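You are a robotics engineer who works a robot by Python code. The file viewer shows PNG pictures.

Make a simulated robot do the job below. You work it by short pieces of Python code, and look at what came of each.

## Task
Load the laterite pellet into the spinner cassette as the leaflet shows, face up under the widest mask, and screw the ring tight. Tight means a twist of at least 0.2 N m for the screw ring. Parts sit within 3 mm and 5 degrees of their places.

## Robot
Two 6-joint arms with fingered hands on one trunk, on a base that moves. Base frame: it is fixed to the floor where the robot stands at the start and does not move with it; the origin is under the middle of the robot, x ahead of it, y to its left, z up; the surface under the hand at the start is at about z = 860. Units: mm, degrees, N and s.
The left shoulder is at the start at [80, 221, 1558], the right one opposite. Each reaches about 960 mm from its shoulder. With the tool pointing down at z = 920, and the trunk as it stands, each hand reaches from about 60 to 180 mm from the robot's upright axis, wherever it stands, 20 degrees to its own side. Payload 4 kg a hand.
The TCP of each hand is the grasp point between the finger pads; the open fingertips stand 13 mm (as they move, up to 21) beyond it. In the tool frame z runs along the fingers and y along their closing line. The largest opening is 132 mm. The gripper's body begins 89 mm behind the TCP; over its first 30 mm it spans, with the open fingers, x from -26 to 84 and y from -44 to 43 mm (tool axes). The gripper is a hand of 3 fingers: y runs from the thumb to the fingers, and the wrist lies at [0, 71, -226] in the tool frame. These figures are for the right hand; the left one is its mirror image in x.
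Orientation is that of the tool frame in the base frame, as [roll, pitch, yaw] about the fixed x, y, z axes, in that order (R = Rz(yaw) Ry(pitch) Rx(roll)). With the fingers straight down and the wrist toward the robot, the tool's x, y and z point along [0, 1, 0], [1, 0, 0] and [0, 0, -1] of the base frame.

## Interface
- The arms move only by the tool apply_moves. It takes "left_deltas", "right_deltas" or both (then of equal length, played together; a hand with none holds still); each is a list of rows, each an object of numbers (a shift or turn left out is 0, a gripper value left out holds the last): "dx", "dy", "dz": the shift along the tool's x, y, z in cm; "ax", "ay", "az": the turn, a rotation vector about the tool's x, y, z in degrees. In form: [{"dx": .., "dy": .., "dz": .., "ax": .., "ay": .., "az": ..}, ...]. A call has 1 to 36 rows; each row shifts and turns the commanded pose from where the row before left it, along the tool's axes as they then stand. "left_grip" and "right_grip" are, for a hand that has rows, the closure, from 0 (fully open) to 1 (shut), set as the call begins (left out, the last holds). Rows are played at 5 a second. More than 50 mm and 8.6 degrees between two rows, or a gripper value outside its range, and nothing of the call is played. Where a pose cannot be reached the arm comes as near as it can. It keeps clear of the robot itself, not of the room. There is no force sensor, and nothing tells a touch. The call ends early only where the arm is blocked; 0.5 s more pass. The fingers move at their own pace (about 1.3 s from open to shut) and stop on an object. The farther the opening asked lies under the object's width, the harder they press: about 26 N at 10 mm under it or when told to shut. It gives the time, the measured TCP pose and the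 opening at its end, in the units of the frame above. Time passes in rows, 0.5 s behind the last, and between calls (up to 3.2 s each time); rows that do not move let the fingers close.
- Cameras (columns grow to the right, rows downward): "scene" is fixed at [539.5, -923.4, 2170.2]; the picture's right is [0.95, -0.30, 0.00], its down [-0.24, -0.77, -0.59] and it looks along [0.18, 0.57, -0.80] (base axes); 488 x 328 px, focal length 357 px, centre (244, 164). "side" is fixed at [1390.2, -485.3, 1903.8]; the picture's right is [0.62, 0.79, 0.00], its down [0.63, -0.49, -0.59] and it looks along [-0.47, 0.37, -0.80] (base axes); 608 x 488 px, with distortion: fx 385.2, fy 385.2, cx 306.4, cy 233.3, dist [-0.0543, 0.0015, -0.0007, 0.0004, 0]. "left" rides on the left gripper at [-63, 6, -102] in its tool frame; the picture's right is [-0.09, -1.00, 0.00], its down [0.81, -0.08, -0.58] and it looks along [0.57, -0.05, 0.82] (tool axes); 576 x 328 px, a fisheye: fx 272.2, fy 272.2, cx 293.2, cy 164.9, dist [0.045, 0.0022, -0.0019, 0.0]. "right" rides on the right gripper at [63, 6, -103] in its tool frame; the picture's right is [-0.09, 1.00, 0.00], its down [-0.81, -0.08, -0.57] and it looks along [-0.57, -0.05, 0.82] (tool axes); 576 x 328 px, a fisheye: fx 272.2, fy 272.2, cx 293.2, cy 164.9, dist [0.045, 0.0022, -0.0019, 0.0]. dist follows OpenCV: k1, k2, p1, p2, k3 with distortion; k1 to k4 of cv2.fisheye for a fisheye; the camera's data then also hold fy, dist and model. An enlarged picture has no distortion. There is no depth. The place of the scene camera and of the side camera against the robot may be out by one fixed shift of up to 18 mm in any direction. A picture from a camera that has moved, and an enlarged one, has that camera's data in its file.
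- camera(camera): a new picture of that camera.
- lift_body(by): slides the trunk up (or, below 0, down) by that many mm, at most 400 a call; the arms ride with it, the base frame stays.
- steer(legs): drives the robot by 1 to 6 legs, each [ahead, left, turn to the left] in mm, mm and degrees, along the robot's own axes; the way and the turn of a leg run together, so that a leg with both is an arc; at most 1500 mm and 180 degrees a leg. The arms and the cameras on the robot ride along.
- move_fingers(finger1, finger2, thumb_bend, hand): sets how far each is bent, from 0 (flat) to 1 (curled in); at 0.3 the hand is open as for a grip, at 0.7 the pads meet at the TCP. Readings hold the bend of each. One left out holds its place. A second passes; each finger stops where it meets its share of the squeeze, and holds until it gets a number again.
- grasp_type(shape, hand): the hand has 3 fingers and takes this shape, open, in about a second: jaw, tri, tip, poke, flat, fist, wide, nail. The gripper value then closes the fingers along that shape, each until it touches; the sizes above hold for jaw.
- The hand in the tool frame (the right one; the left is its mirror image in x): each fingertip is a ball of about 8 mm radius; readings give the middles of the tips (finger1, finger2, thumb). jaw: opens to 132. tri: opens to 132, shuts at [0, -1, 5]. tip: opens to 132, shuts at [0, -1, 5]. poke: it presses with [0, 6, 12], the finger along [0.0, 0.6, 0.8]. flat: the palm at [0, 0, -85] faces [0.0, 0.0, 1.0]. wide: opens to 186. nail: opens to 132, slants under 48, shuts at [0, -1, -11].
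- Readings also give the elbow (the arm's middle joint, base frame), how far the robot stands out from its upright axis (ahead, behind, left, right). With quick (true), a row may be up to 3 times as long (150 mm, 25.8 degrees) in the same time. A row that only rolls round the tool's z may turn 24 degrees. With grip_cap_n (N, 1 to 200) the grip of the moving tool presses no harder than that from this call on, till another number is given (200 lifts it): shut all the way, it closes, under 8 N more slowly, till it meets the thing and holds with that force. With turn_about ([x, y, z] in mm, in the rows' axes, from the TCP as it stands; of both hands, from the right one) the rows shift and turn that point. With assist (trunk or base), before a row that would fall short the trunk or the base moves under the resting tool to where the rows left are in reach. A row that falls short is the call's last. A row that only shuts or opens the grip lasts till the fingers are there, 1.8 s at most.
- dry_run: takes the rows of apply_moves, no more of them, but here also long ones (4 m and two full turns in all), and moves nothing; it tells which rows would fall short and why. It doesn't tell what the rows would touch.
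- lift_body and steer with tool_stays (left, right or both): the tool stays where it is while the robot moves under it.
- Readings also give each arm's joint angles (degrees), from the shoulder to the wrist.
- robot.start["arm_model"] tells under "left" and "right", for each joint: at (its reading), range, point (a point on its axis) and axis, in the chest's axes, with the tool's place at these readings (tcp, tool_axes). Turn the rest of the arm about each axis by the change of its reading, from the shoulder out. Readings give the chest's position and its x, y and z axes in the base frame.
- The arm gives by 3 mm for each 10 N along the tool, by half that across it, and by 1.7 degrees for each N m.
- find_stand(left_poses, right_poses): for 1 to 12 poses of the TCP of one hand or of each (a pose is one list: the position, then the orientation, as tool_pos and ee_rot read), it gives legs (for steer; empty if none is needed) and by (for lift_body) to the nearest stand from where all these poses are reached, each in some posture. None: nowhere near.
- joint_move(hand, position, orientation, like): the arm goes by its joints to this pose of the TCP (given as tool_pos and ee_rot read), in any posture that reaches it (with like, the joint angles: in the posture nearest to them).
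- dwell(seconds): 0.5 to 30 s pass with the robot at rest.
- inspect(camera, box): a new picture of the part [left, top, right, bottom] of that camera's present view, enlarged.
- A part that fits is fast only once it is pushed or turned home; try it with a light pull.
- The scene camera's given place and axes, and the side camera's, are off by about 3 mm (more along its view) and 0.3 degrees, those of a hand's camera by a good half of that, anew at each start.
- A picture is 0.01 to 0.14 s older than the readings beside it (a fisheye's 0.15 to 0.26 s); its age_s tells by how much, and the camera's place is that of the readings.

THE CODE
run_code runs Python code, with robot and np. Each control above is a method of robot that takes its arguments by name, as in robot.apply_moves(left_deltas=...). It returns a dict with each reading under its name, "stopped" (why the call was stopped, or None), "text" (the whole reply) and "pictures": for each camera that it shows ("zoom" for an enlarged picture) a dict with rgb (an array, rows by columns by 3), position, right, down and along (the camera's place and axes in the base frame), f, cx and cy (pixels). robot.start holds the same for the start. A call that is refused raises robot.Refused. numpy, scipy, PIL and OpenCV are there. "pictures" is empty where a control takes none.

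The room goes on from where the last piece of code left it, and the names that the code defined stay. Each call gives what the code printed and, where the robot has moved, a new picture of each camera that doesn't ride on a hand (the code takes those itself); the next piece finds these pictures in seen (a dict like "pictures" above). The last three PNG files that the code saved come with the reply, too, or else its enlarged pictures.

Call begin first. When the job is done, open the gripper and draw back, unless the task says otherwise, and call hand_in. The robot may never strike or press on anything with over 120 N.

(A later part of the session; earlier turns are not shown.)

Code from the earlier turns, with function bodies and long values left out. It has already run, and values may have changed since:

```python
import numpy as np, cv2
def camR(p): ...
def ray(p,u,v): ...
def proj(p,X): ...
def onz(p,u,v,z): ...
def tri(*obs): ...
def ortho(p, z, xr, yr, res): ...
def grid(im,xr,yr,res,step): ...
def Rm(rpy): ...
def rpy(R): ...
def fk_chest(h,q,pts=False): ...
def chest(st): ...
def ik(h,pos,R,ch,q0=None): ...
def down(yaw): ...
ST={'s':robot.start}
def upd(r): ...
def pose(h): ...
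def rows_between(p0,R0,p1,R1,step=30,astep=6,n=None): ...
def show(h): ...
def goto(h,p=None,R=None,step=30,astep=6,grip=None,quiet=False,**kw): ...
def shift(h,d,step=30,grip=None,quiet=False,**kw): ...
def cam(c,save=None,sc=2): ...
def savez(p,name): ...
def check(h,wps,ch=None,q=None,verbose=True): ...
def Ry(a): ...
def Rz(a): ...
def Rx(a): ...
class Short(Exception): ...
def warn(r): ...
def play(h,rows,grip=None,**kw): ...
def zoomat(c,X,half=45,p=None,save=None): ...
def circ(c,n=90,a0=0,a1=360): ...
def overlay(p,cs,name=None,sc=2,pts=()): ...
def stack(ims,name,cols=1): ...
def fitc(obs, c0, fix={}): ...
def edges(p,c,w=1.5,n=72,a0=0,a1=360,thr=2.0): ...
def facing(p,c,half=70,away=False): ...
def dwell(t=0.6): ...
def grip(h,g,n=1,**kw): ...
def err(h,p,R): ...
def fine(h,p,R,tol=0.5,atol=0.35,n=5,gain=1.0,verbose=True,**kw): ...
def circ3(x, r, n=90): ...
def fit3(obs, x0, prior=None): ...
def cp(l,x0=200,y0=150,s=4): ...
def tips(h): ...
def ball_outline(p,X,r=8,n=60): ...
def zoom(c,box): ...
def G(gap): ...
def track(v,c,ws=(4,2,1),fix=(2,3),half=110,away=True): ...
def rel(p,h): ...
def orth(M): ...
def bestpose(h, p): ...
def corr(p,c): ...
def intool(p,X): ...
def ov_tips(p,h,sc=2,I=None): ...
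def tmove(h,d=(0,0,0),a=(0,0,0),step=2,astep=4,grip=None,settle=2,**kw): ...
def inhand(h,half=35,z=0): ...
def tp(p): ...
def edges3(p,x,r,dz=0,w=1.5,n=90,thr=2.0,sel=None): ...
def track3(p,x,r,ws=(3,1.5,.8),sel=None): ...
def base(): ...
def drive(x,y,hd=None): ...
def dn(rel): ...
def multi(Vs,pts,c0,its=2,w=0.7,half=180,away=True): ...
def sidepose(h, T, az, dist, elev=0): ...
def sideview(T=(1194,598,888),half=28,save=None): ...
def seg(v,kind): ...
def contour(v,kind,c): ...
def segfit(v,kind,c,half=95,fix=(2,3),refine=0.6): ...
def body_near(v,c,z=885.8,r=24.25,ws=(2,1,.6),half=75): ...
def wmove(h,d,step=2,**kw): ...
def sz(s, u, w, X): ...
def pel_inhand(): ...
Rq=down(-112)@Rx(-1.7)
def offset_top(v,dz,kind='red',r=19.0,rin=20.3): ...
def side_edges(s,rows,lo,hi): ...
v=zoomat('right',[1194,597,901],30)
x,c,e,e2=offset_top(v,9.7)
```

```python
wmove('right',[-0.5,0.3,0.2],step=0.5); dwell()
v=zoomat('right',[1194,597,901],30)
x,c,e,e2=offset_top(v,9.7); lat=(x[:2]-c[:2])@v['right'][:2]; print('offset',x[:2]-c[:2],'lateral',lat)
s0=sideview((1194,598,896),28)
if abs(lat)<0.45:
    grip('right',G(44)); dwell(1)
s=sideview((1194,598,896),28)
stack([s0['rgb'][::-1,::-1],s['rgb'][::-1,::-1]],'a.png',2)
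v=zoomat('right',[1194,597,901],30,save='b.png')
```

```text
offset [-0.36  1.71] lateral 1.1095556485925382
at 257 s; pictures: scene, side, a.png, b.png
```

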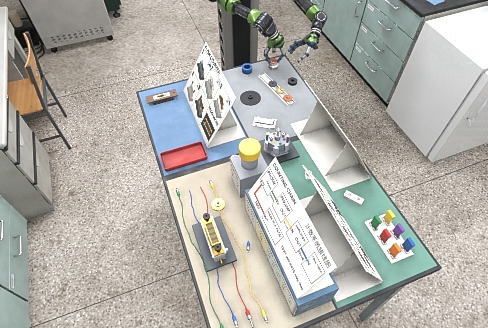

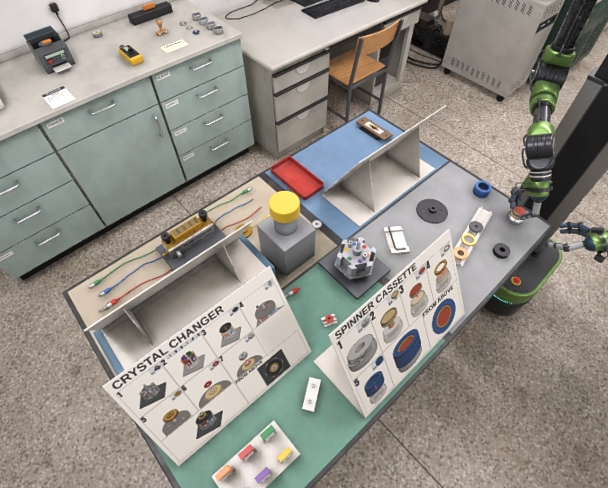

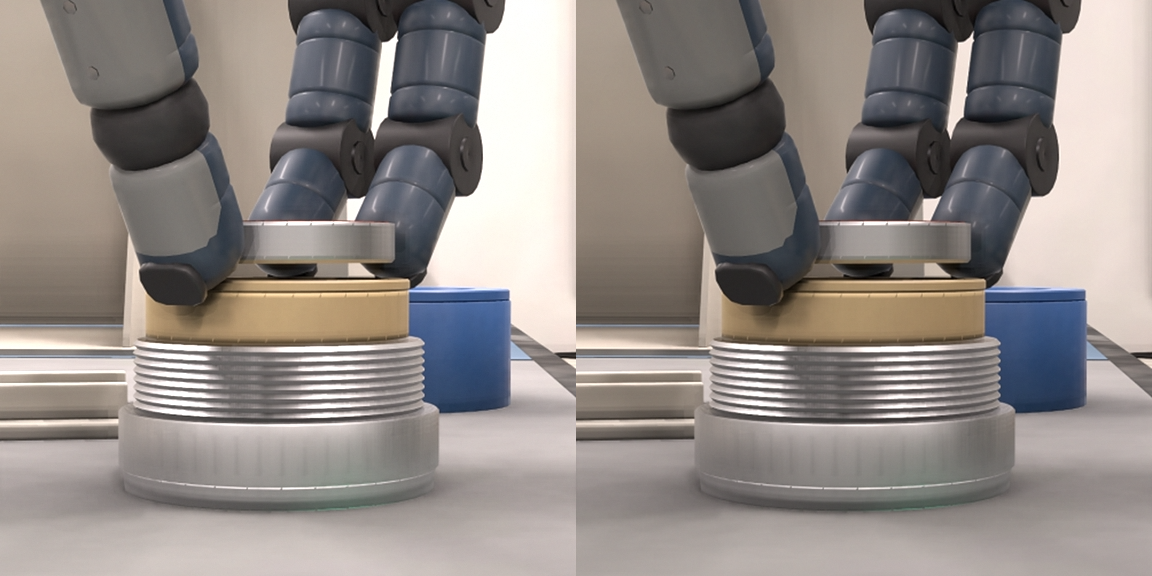

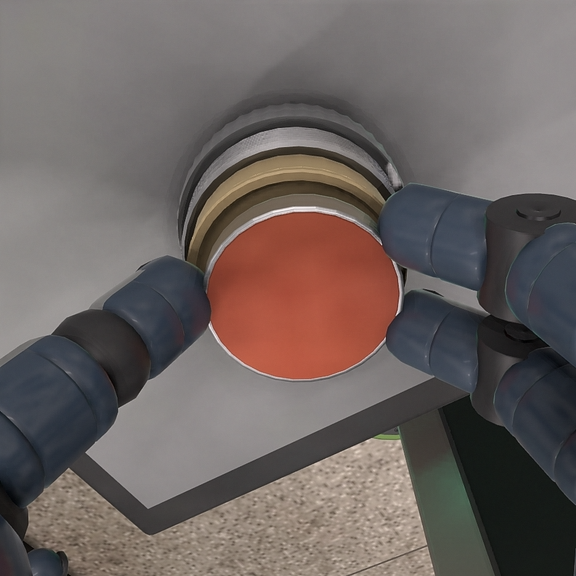

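```python
for i in range(10):
    v=zoomat('right',[1194,597,901],30)
    x,c,e,e2=offset_top(v,9.8); o=x[:2]-c[:2]-[0.45,1.05]; print('offset',o,round(e2,2))
    if np.linalg.norm(o)<0.35: break
    wmove('right',[-o[0]*.35,-o[1]*.35,0],step=0.5); dwell()
s0=sideview((1194,598,896),28)
if np.linalg.norm(o)<0.35:
    grip('right',G(44)); dwell(1)
s=sideview((1194,598,896),28)
stack([s0['rgb'][::-1,::-1],s['rgb'][::-1,::-1]],'a.png',2)
v=zoomat('right',[1194,597,901],30,save='b.png')
```

```text
offset [-0.89  0.64] 0.23
offset [0.15 0.74] 0.18
offset [-0.41  0.02] 0.18
offset [-1.36 -0.61] 0.23
offset [-1.42 -0.61] 0.24
offset [0.29 0.38] 0.19
offset [0.32 0.35] 0.18
offset [0.32 0.35] 0.19
offset [0.32 0.33] 0.19
offset [-0.13 -0.2 ] 0.2
right gap 44.0 bend [0.57, 0.57, 0.57] tips [[12.1, 29.5, 5.4], [-11.8, 29.2, 5.0], [0.3, -31.2, 3.6]]
at 272 s; pictures: scene, side, a.png, b.png
```

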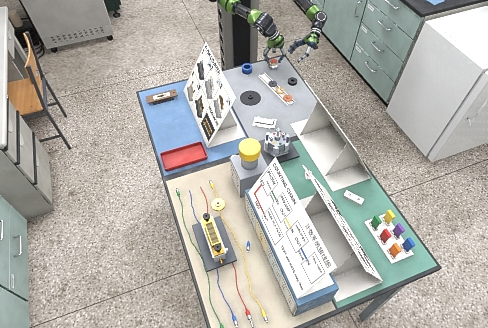

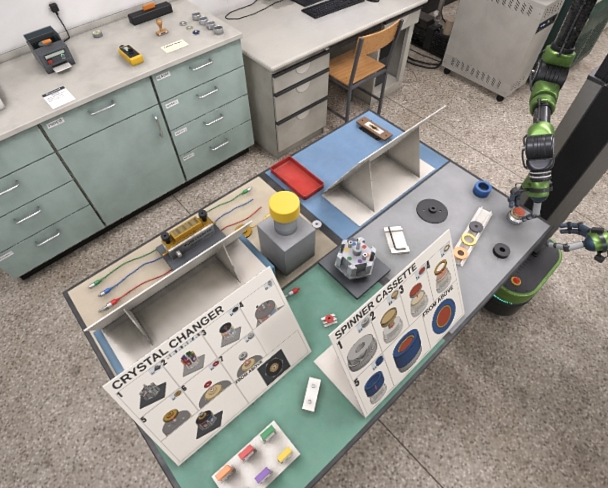

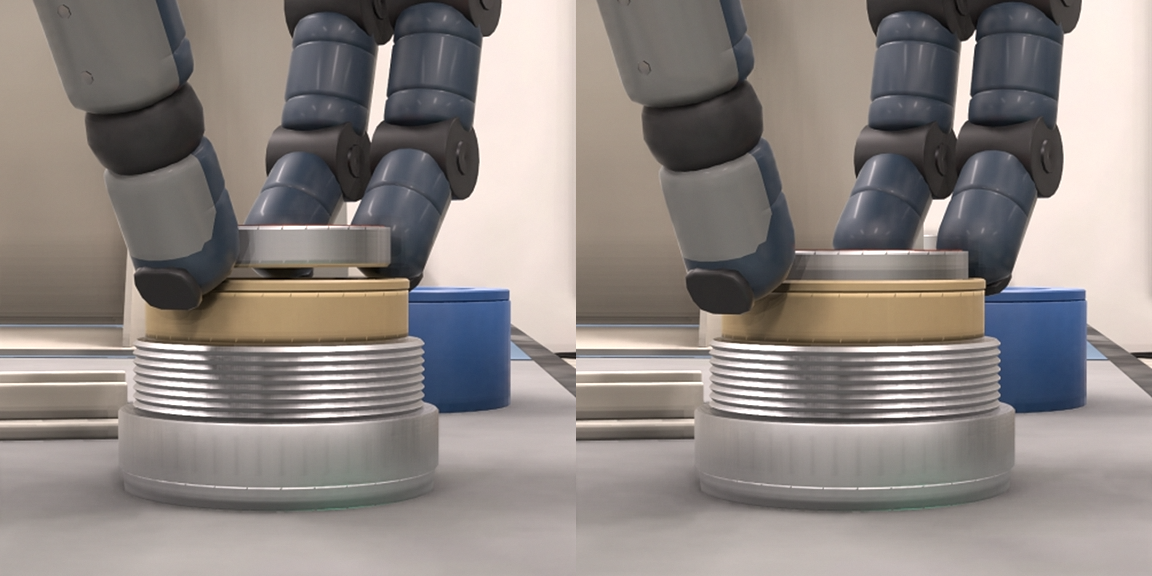

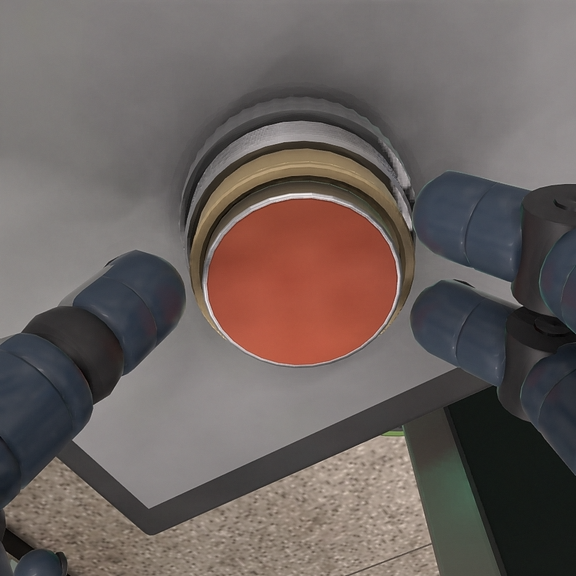

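```python
grip('right',G(62)); wmove('right',[0,0,40],step=6); dwell()
s=sideview((1194,598,888),28,'a.png')
v=zoomat('right',[1194,597,895],30,save='b.png')
c0,C0=chest(ST['s'])
Rp=down(-74.7)@Rx(-1.7)
for dz in (40,60,80):
    print(dz); ch=(c0-[0,0,dz],C0)
    check('right',[([1194,597,950],Rq),([1150,450,940],Rp),([1150,387,925],Rp),([1150,387,878],Rp)],ch=ch)
    print(ik('left',*pose('left'),ch,ST['s']['left_joint angles']))
```

```text
right gap 62.0 bend [0.51, 0.51, 0.51] tips [[11.7, 39.0, 4.4], [-12.1, 38.5, 5.2], [0.6, -39.9, 3.5]]
40
right [1194.  597.  950.] q [-26.  -1.   0. 103.  24. -72. 140.] maxerr 0.0
right [1150.  450.  940.] q [-11.  24.   0.  68.  38. -92.  91.] maxerr 0.0
right [1150.  387.  925.] q [-10.  38.   0.  42.  39. -83.  82.] maxerr 0.0
right [1150.  387.  878.] q [-10.  49.   0.  12.  42. -69.  70.] maxerr 1.6
(array([ 20.16, -11.32,   0.  ,  86.48,  70.27, -58.4 , 148.07]), np.float64(2.0511233165133202e-13))
60
right [1194.  597.  950.] q [-25.  -1.   0. 106.  24. -75. 141.] maxerr 0.0
right [1150.  450.  940.] q [-11.  24.   0.  71.  39. -95.  93.] maxerr 0.0
right [1150.  387.  925.] q [-10.  37.   0.  48.  38. -87.  85.] maxerr 0.0
right [1150.  387.  878.] q [-10.  42.   0.  31.  39. -78.  77.] maxerr 0.0
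(array([ 20.16, -12.35,   0.  ,  90.92,  68.36, -59.6 , 151.78]), np.float64(2.8771733824246184e-12))
80
right [1194.  597.  950.] q [-25.  -0.   0. 109.  23. -78. 143.] maxerr 0.0
right [1150.  450.  940.] q [-11.  24.   0.  75.  39. -97.  95.] maxerr 0.0
right [1150.  387.  925.] q [-10.  36.   0.  52.  38. -90.  88.] maxerr 0.0
right [1150.  387.  878.] q [-10.  39.   0.  39.  39. -82.  81.] maxerr 0.0
(array([ 20.15, -13.2 ,   0.  ,  95.12,  66.59, -60.87, 155.35]), np.float64(7.110253676541539e-13))
at 275 s; pictures: scene, side, a.png, b.png
```

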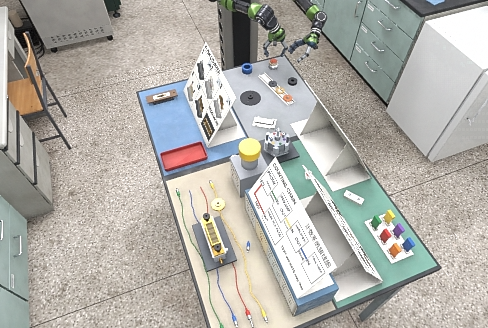

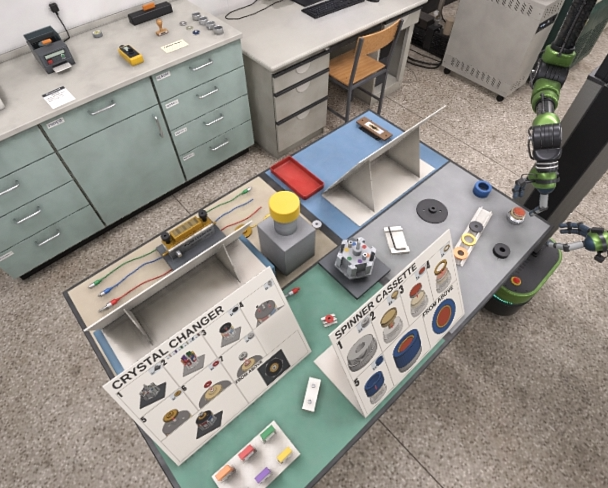

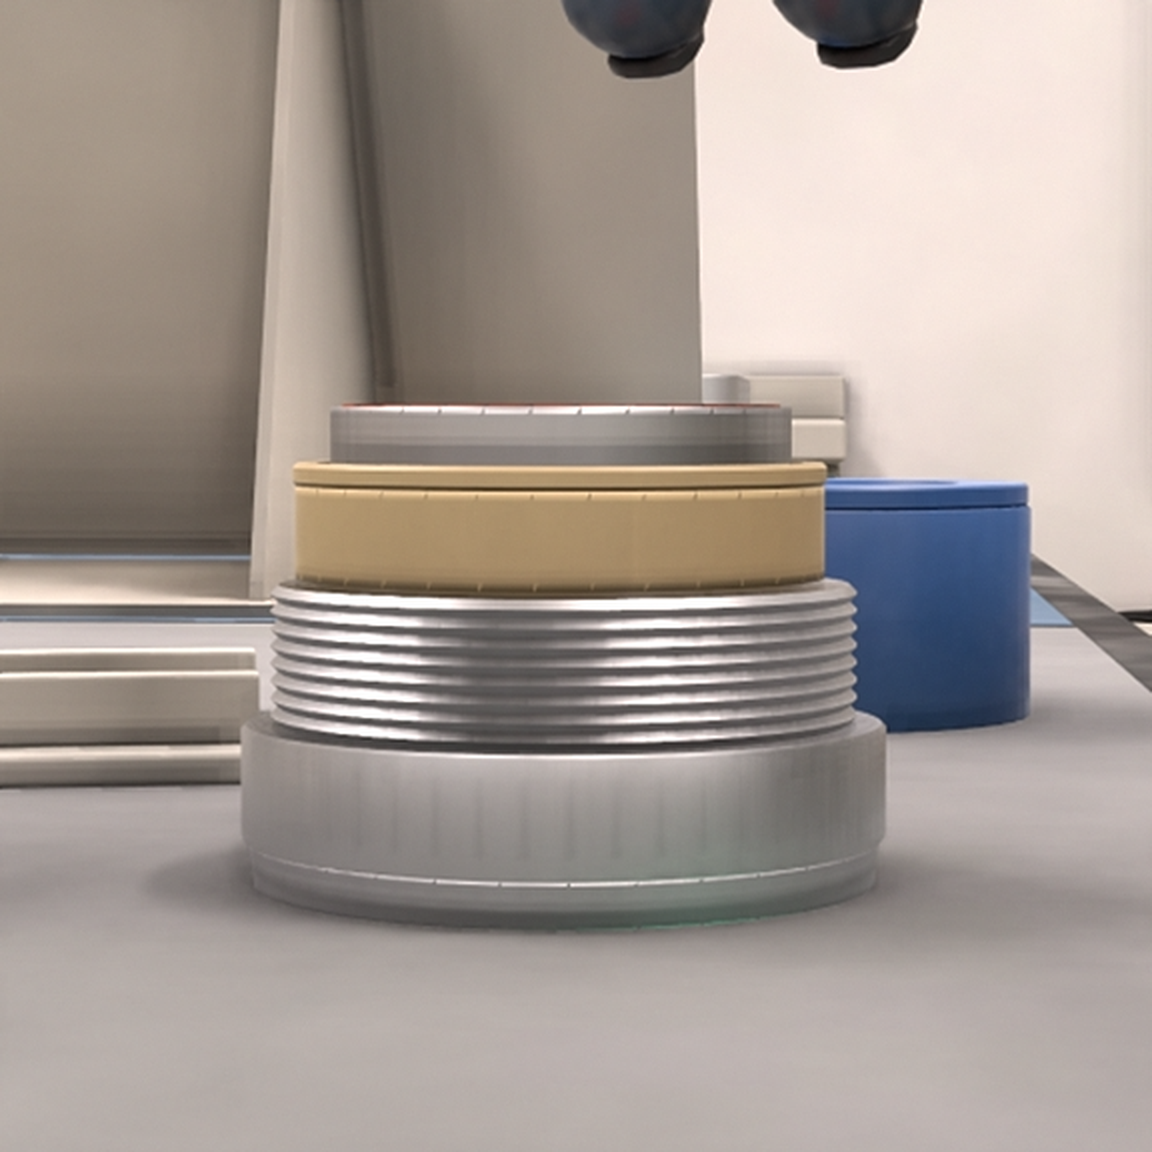

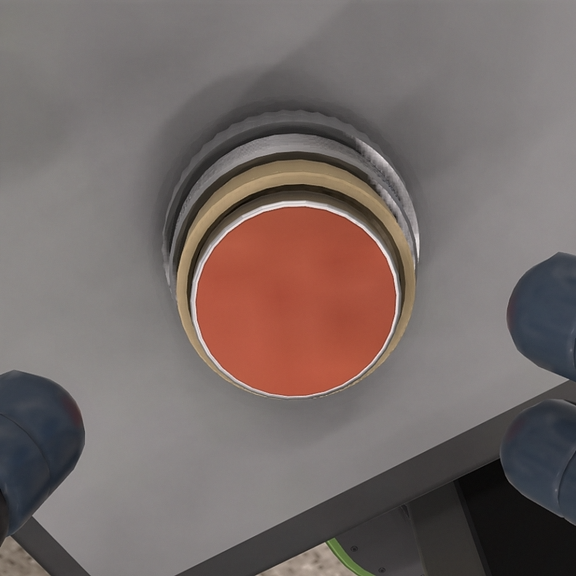

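```python
goto('right',[1170,540,990],down(-95),step=15)
r=upd(robot.lift_body(by=-80,tool_stays='both')); warn(r); show('left'); show('right'); print(r['chest position'])
goto('right',[1150,387,960],Rp,step=15); dwell()
p=robot.camera(camera='right')['pictures']['right']
vm=zoomat('right',[1148,387,877],75,save='a.png')
goto('right',[1150,387,915],Rp,step=8); dwell()
msk=np.array([1149,387,877,23.])
v=zoomat('right',msk[:3],32); c,e=segfit(v,'yellow',msk); print(c,e,intool(v,c)); c2,e=segfit(v,'yellow',msk,fix=(3,)); print(c2,e,intool(v,c2))
overlay(v,[c],'b.png')
s=sideview([1149,387,880],32,'c.png')
```

```text
right pos [1166.9  539.6  987.3] rot [-179.9    0.   -95.1] gap 62.2 q [-16.5   6.2   0.   94.3  36.  -82.3 116.2] t 276.5
left pos [1334.6  620.7  889.7] rot [-172.8  -52.9  178.8] gap 84.7 q [ 20.3 -13.7   0.   95.5  66.8 -60.9 155. ] t 278.6
right pos [1168.6  539.9  989.5] rot [-179.9    0.   -95.1] gap 62.2 q [-16.6   8.5   0.  105.   35.6 -92.7 123.9] t 278.6
[1166.4, 1034.9, 1479.7]
right pos [1150.   388.6  958.5] rot [178.2   0.1 -74.5] gap 62.2 q [ -9.8  34.4   0.   61.3  38.4 -95.6  92.1] t 281.3
right pos [1148.5  385.9  914.5] rot [178.3   0.1 -74.6] gap 62.2 q [ -9.7  35.4   0.   52.3  38.2 -89.3  86.9] t 283.5
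[1156.29  378.01  877.     23.  ] 0.33287147388710264 [10.5  -5.82 36.84]
[1147.16  410.88  817.59   23.  ] 0.07989751578824116 [-23.55  -7.6   96.26]
at 284 s; pictures: scene, side, a.png, b.png, c.png
```

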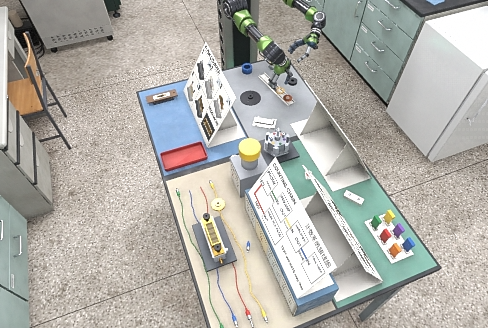

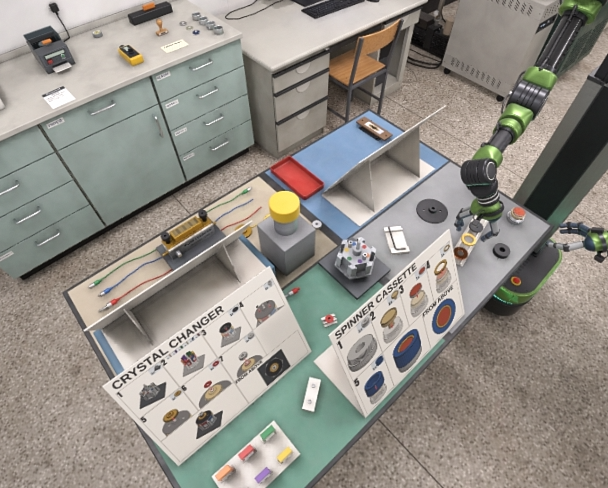

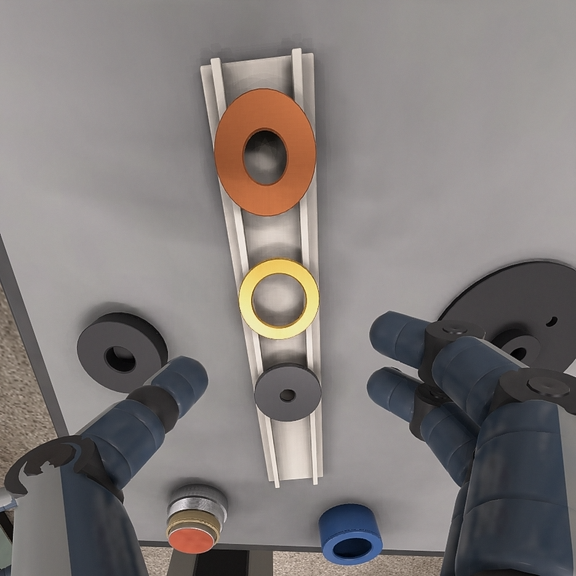

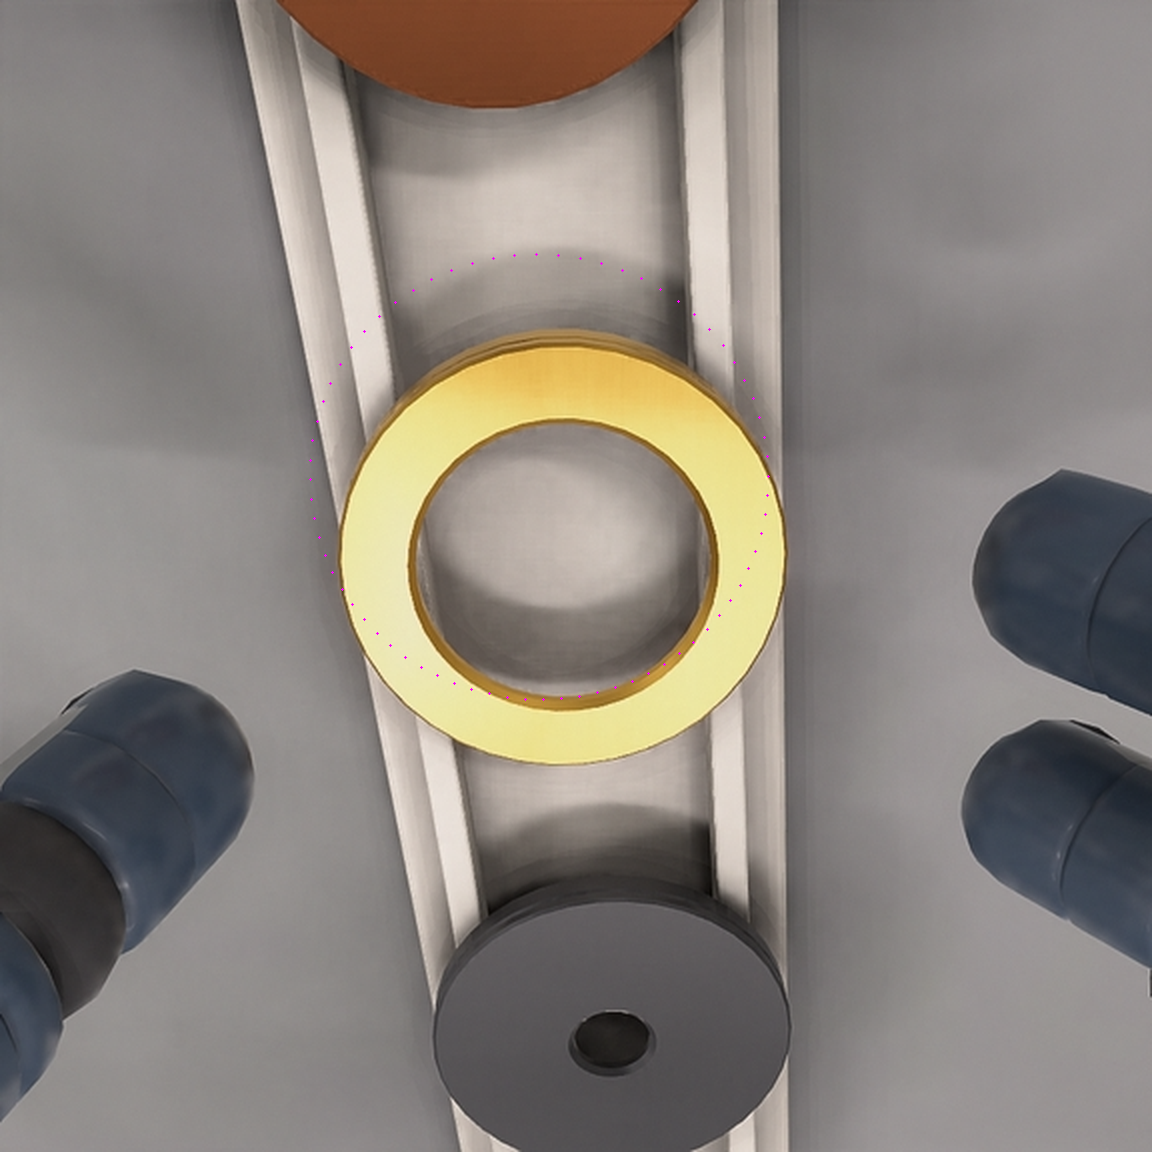

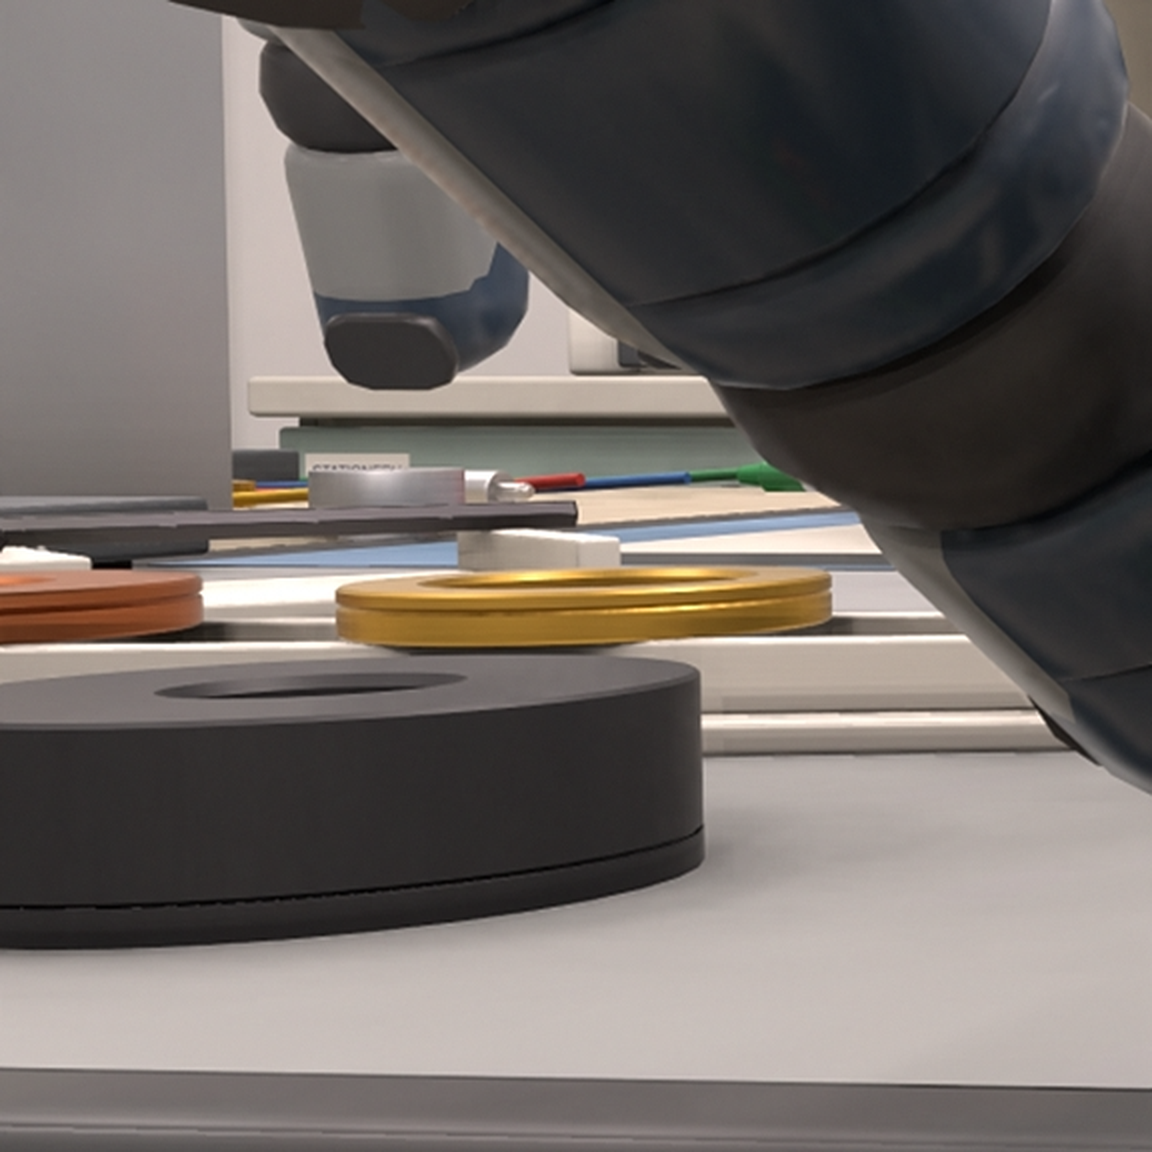

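```python
def h2(l): return [((u+.5)/2-.5,(w+.5)/2-.5) for u,w in l]
c,e=fitc([(v,h2([(339,556),(786,550),(563,765)]))],msk,{2:877,3:23}); print(c,e)
c,e=track(v,c,ws=(1,.6),half=95); print(c,e,intool(v,c))
c2,e=track(v,c,ws=(.6,.6),fix=(3,),half=95); print(c2,e,intool(v,c2))
print('aperture',fitc([(v,h2([(415,560),(712,556),(563,422)]))],c,{0:c[0],1:c[1],2:c[2]}))
print('side: top',sz(s,337,592,c),sz(s,831,577,c),'bottom',sz(s,337,638,c),sz(s,831,620,c),'thumb nail',sz(s,400,390,tips('right')[2]))
d=intool(v,c)
tmove('right',[d[0],d[1]-0.5,d[2]-12],step=5); dwell()
v=zoomat('right',c[:3],32); c,e=track(v,c,ws=(2,1,.6),half=95); print(c,e,intool(v,c))
c2,e=track(v,c,ws=(.6,.6),fix=(3,),half=95); print(c2,e,intool(v,c2))
ov_tips(v,'right',I=overlay(v,[c])).save('b.png')
s=sideview([1149,387,880],32,'c.png')
```

```text
[1152.53  385.89  877.     23.  ] 0.18155415759365157
[1152.6   385.63  877.     23.  ] 0.09037998378245087 [ 2.17 -4.3  36.9 ]
[1152.55  385.9   876.57   23.  ] 0.086099876828672 [ 1.9  -4.34 37.32]
aperture (array([1152.6 ,  385.63,  877.  ,   15.54]), 0.12708871646773404)
side: top [1156.48  357.09  877.12] [1149.04  411.84  878.78] bottom [1156.5   356.98  871.96] [1149.05  411.77  873.96] thumb nail [1187.15  393.52  899.8 ]
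[1153.83  385.09  877.     23.  ] 0.13157430540967277 [-0.73  0.74 11.27]
[1153.69  385.61  876.34   23.  ] 0.10611234432477919 [-1.27  0.71 11.93]
at 286 s; pictures: scene, side, b.png, c.png
```

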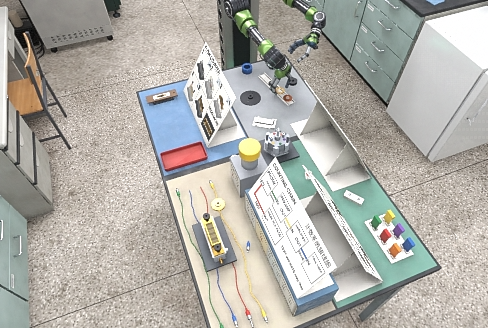

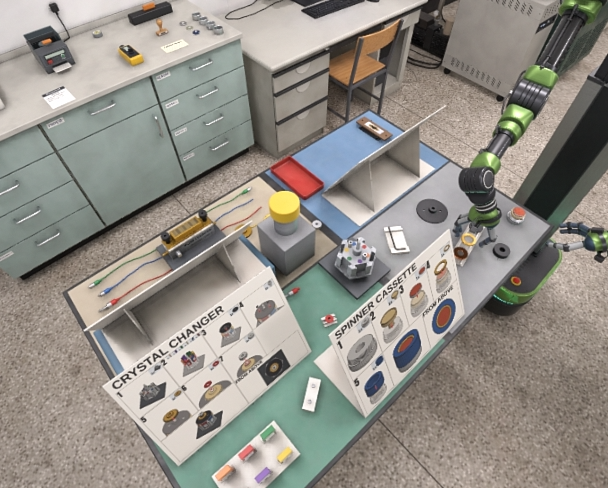

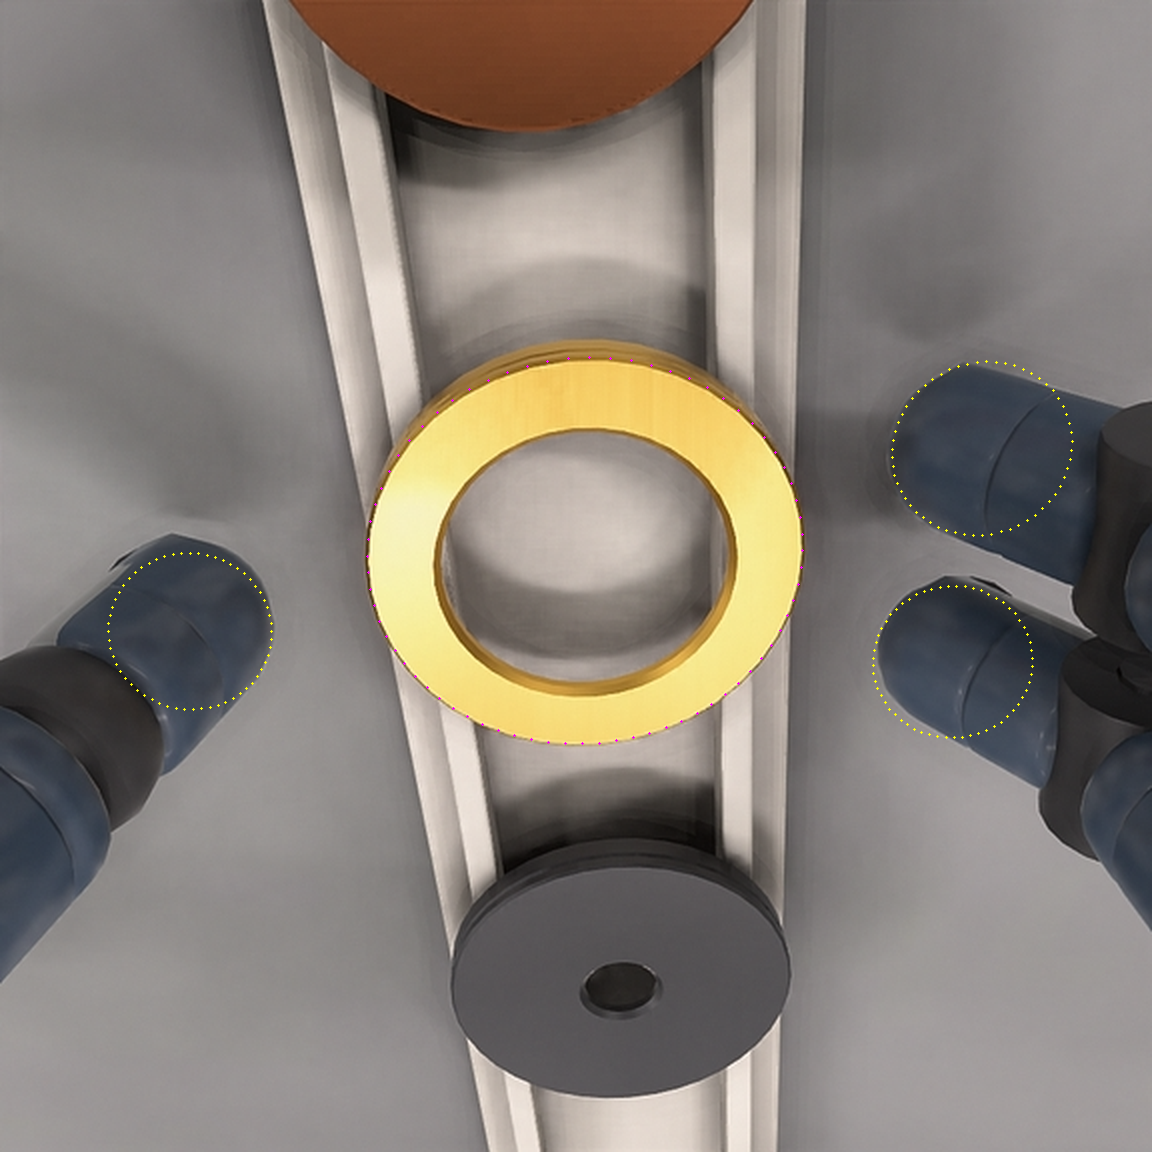

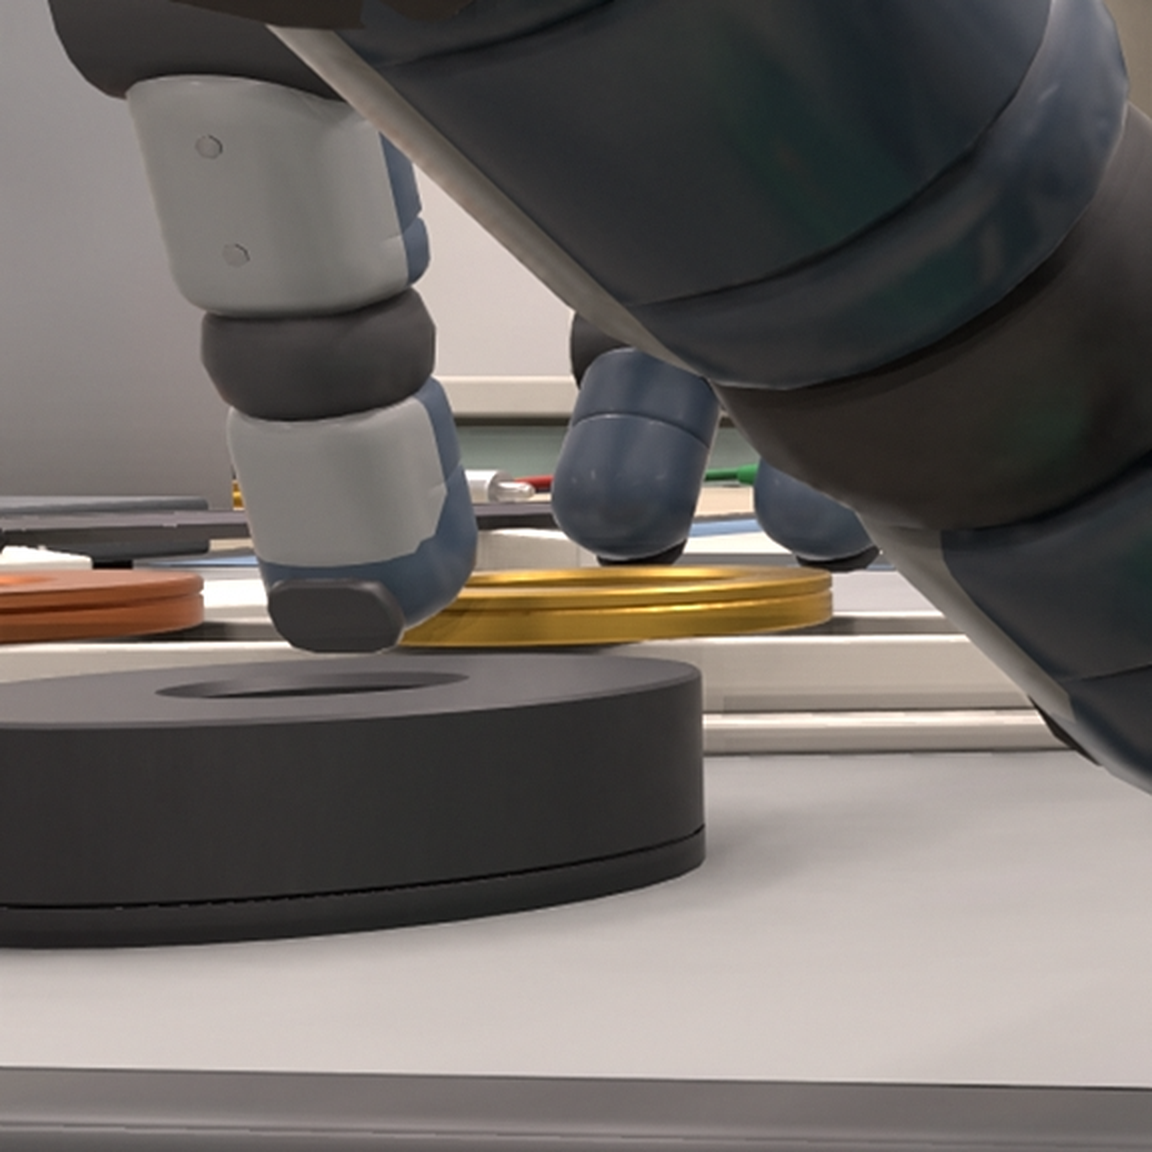

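```python
T=tips('right'); print(T)
print('finger1 centre',sz(s,625,492,T[0]),'bottom',sz(s,625,558,T[0]),'mask top',sz(s,831,577,c+[-5,22,0,0]),'thumb nail',sz(s,335,652,T[2]))
grip('right',G(54))
tmove('right',[0.0,0.3,8.0],step=2); dwell(); show('right')
v=zoomat('right',c[:3],32); c,e=track(v,c,ws=(2,1,.6),half=95); print(c,e,intool(v,c))
c2,e=track(v,c,ws=(.6,.6),fix=(3,),half=95); print(c2,e,intool(v,c2))
ov_tips(v,'right',I=overlay(v,[c])).save('b.png')
s=sideview([1149,387,880],32,'c.png')
```

```text
[[1120.53  363.18  885.34]
 [1114.63  386.24  884.57]
 [1193.59  394.96  883.92]]
finger1 centre [1120.53  363.2   887.  ] bottom [1120.55  363.05  878.85] mask top [1148.26  411.27  878.74] thumb nail [1193.98  392.11  874.24]
right gap 54.6 bend [0.54, 0.54, 0.53] tips [[11.3, 35.0, 5.6], [-12.1, 35.4, 5.6], [-0.2, -35.5, 4.5]]
right pos [1153.5  385.   879.2] rot [178.3   0.1 -74.5] gap 54.9 q [-10.   38.    0.   41.9  38.6 -83.   82.4] t 289.4
[1153.62  385.17  877.     23.  ] 0.20012687403496615 [0.3  0.52 2.34]
[1153.25  386.4   875.49   23.  ] 0.10141501389077516 [-0.99  0.5   3.85]
at 289 s; pictures: scene, side, b.png, c.png
```

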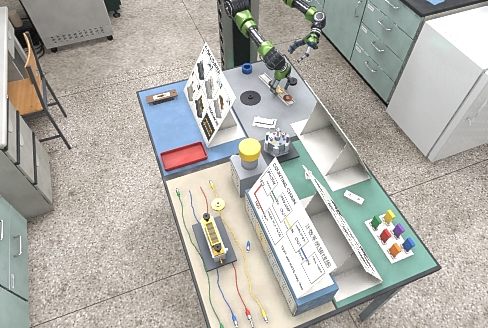

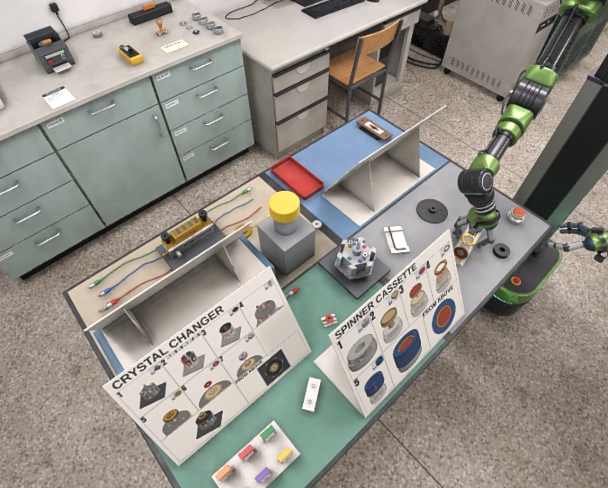

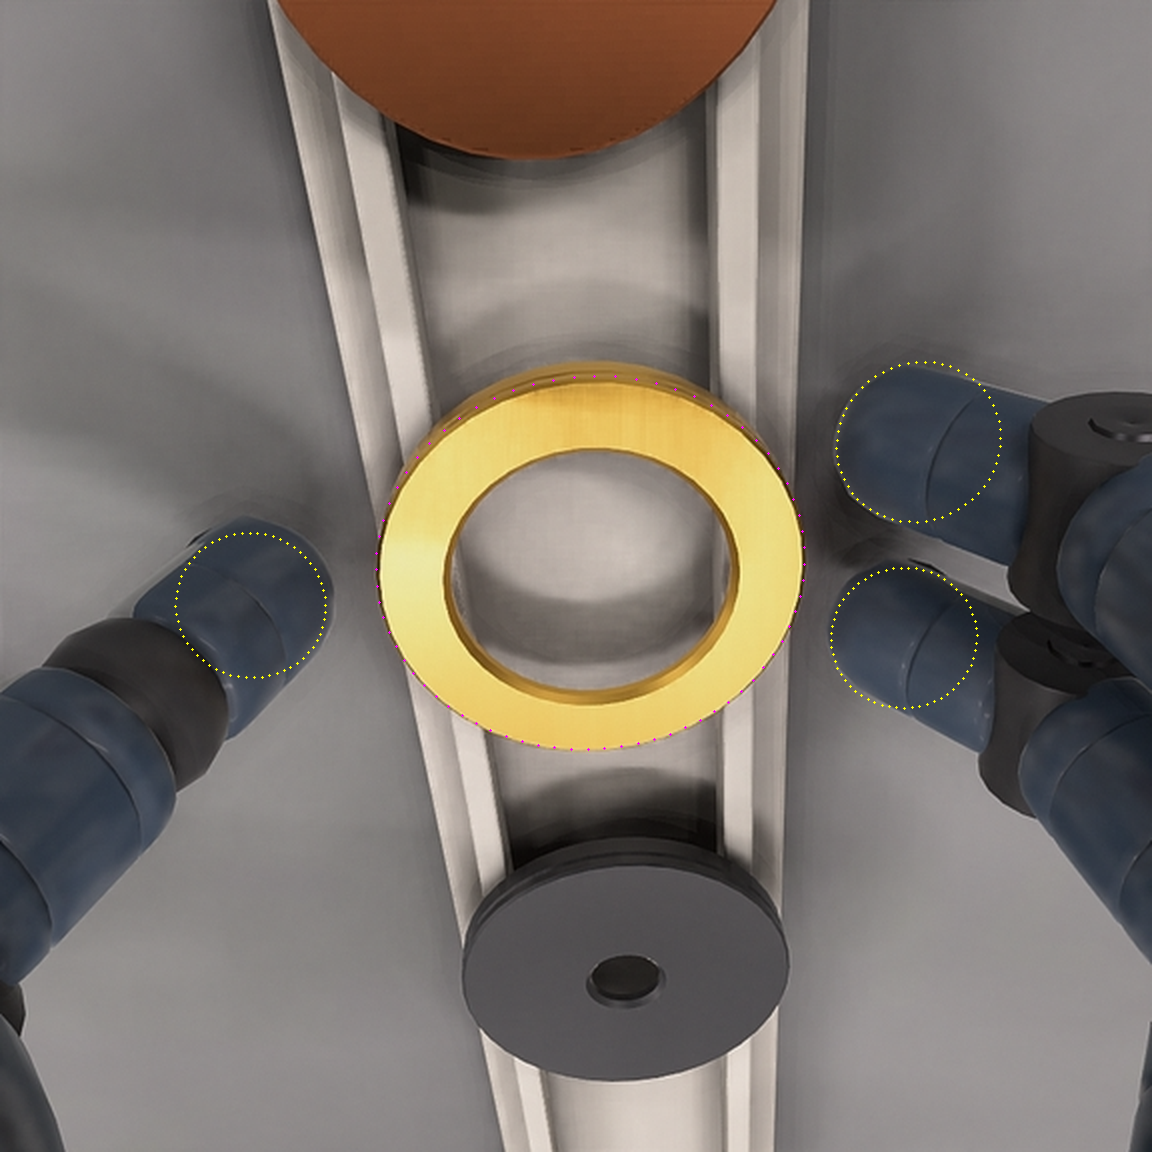

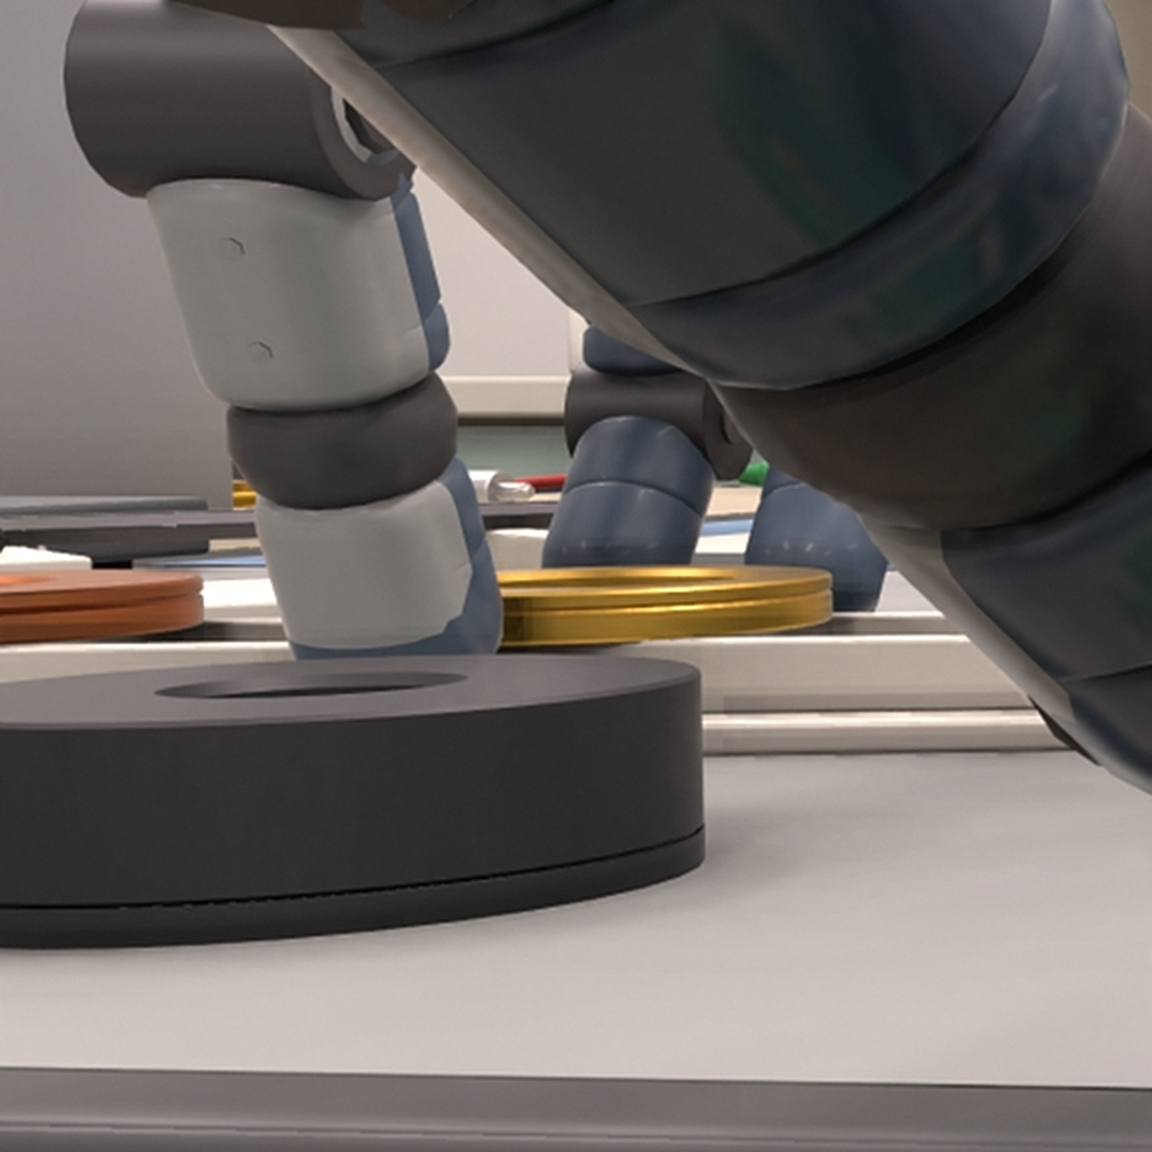

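```python
tmove('right',[0.2,0,0.7],step=2)
grip('right',G(36),grip_cap_n=6); dwell()
v1=zoomat('right',c[:3],32); s1=sideview([1149,387,880],32)
wmove('right',[0,0,6],step=1); dwell(); print(ST['s']['right_fingertips'],ST['s']['right_finger_gap'])
v2=zoomat('right',c[:3],32); s2=sideview([1149,387,880],32)
stack([v1['rgb'],v2['rgb'],s1['rgb'][::-1,::-1],s2['rgb'][::-1,::-1]],'a.png',2)
def msk_inhand(x0=[-1,1,3.5,1.7,0]):
    return track3(tp(inhand('right',32,3)),x0,23.0,ws=(1.5,.8,.5),sel=lambda a:(135<a<225) or a<35 or a>325 or 235<a<250 or 290<a<305)
print(msk_inhand())
```

```text
right gap 42.7 bend [0.58, 0.57, 0.57] tips [[11.6, 27.5, 5.3], [-11.2, 29.1, 5.2], [-0.7, -28.9, 2.9]]
[[12.0, 27.8, 3.9], [-11.2, 29.1, 5.2], [0.1, -28.5, 4.1]] 42.1
(array([-1.42,  0.69,  3.46,  2.71,  1.38]), 0.09114909514566515)
at 294 s; pictures: scene, side, a.png
```

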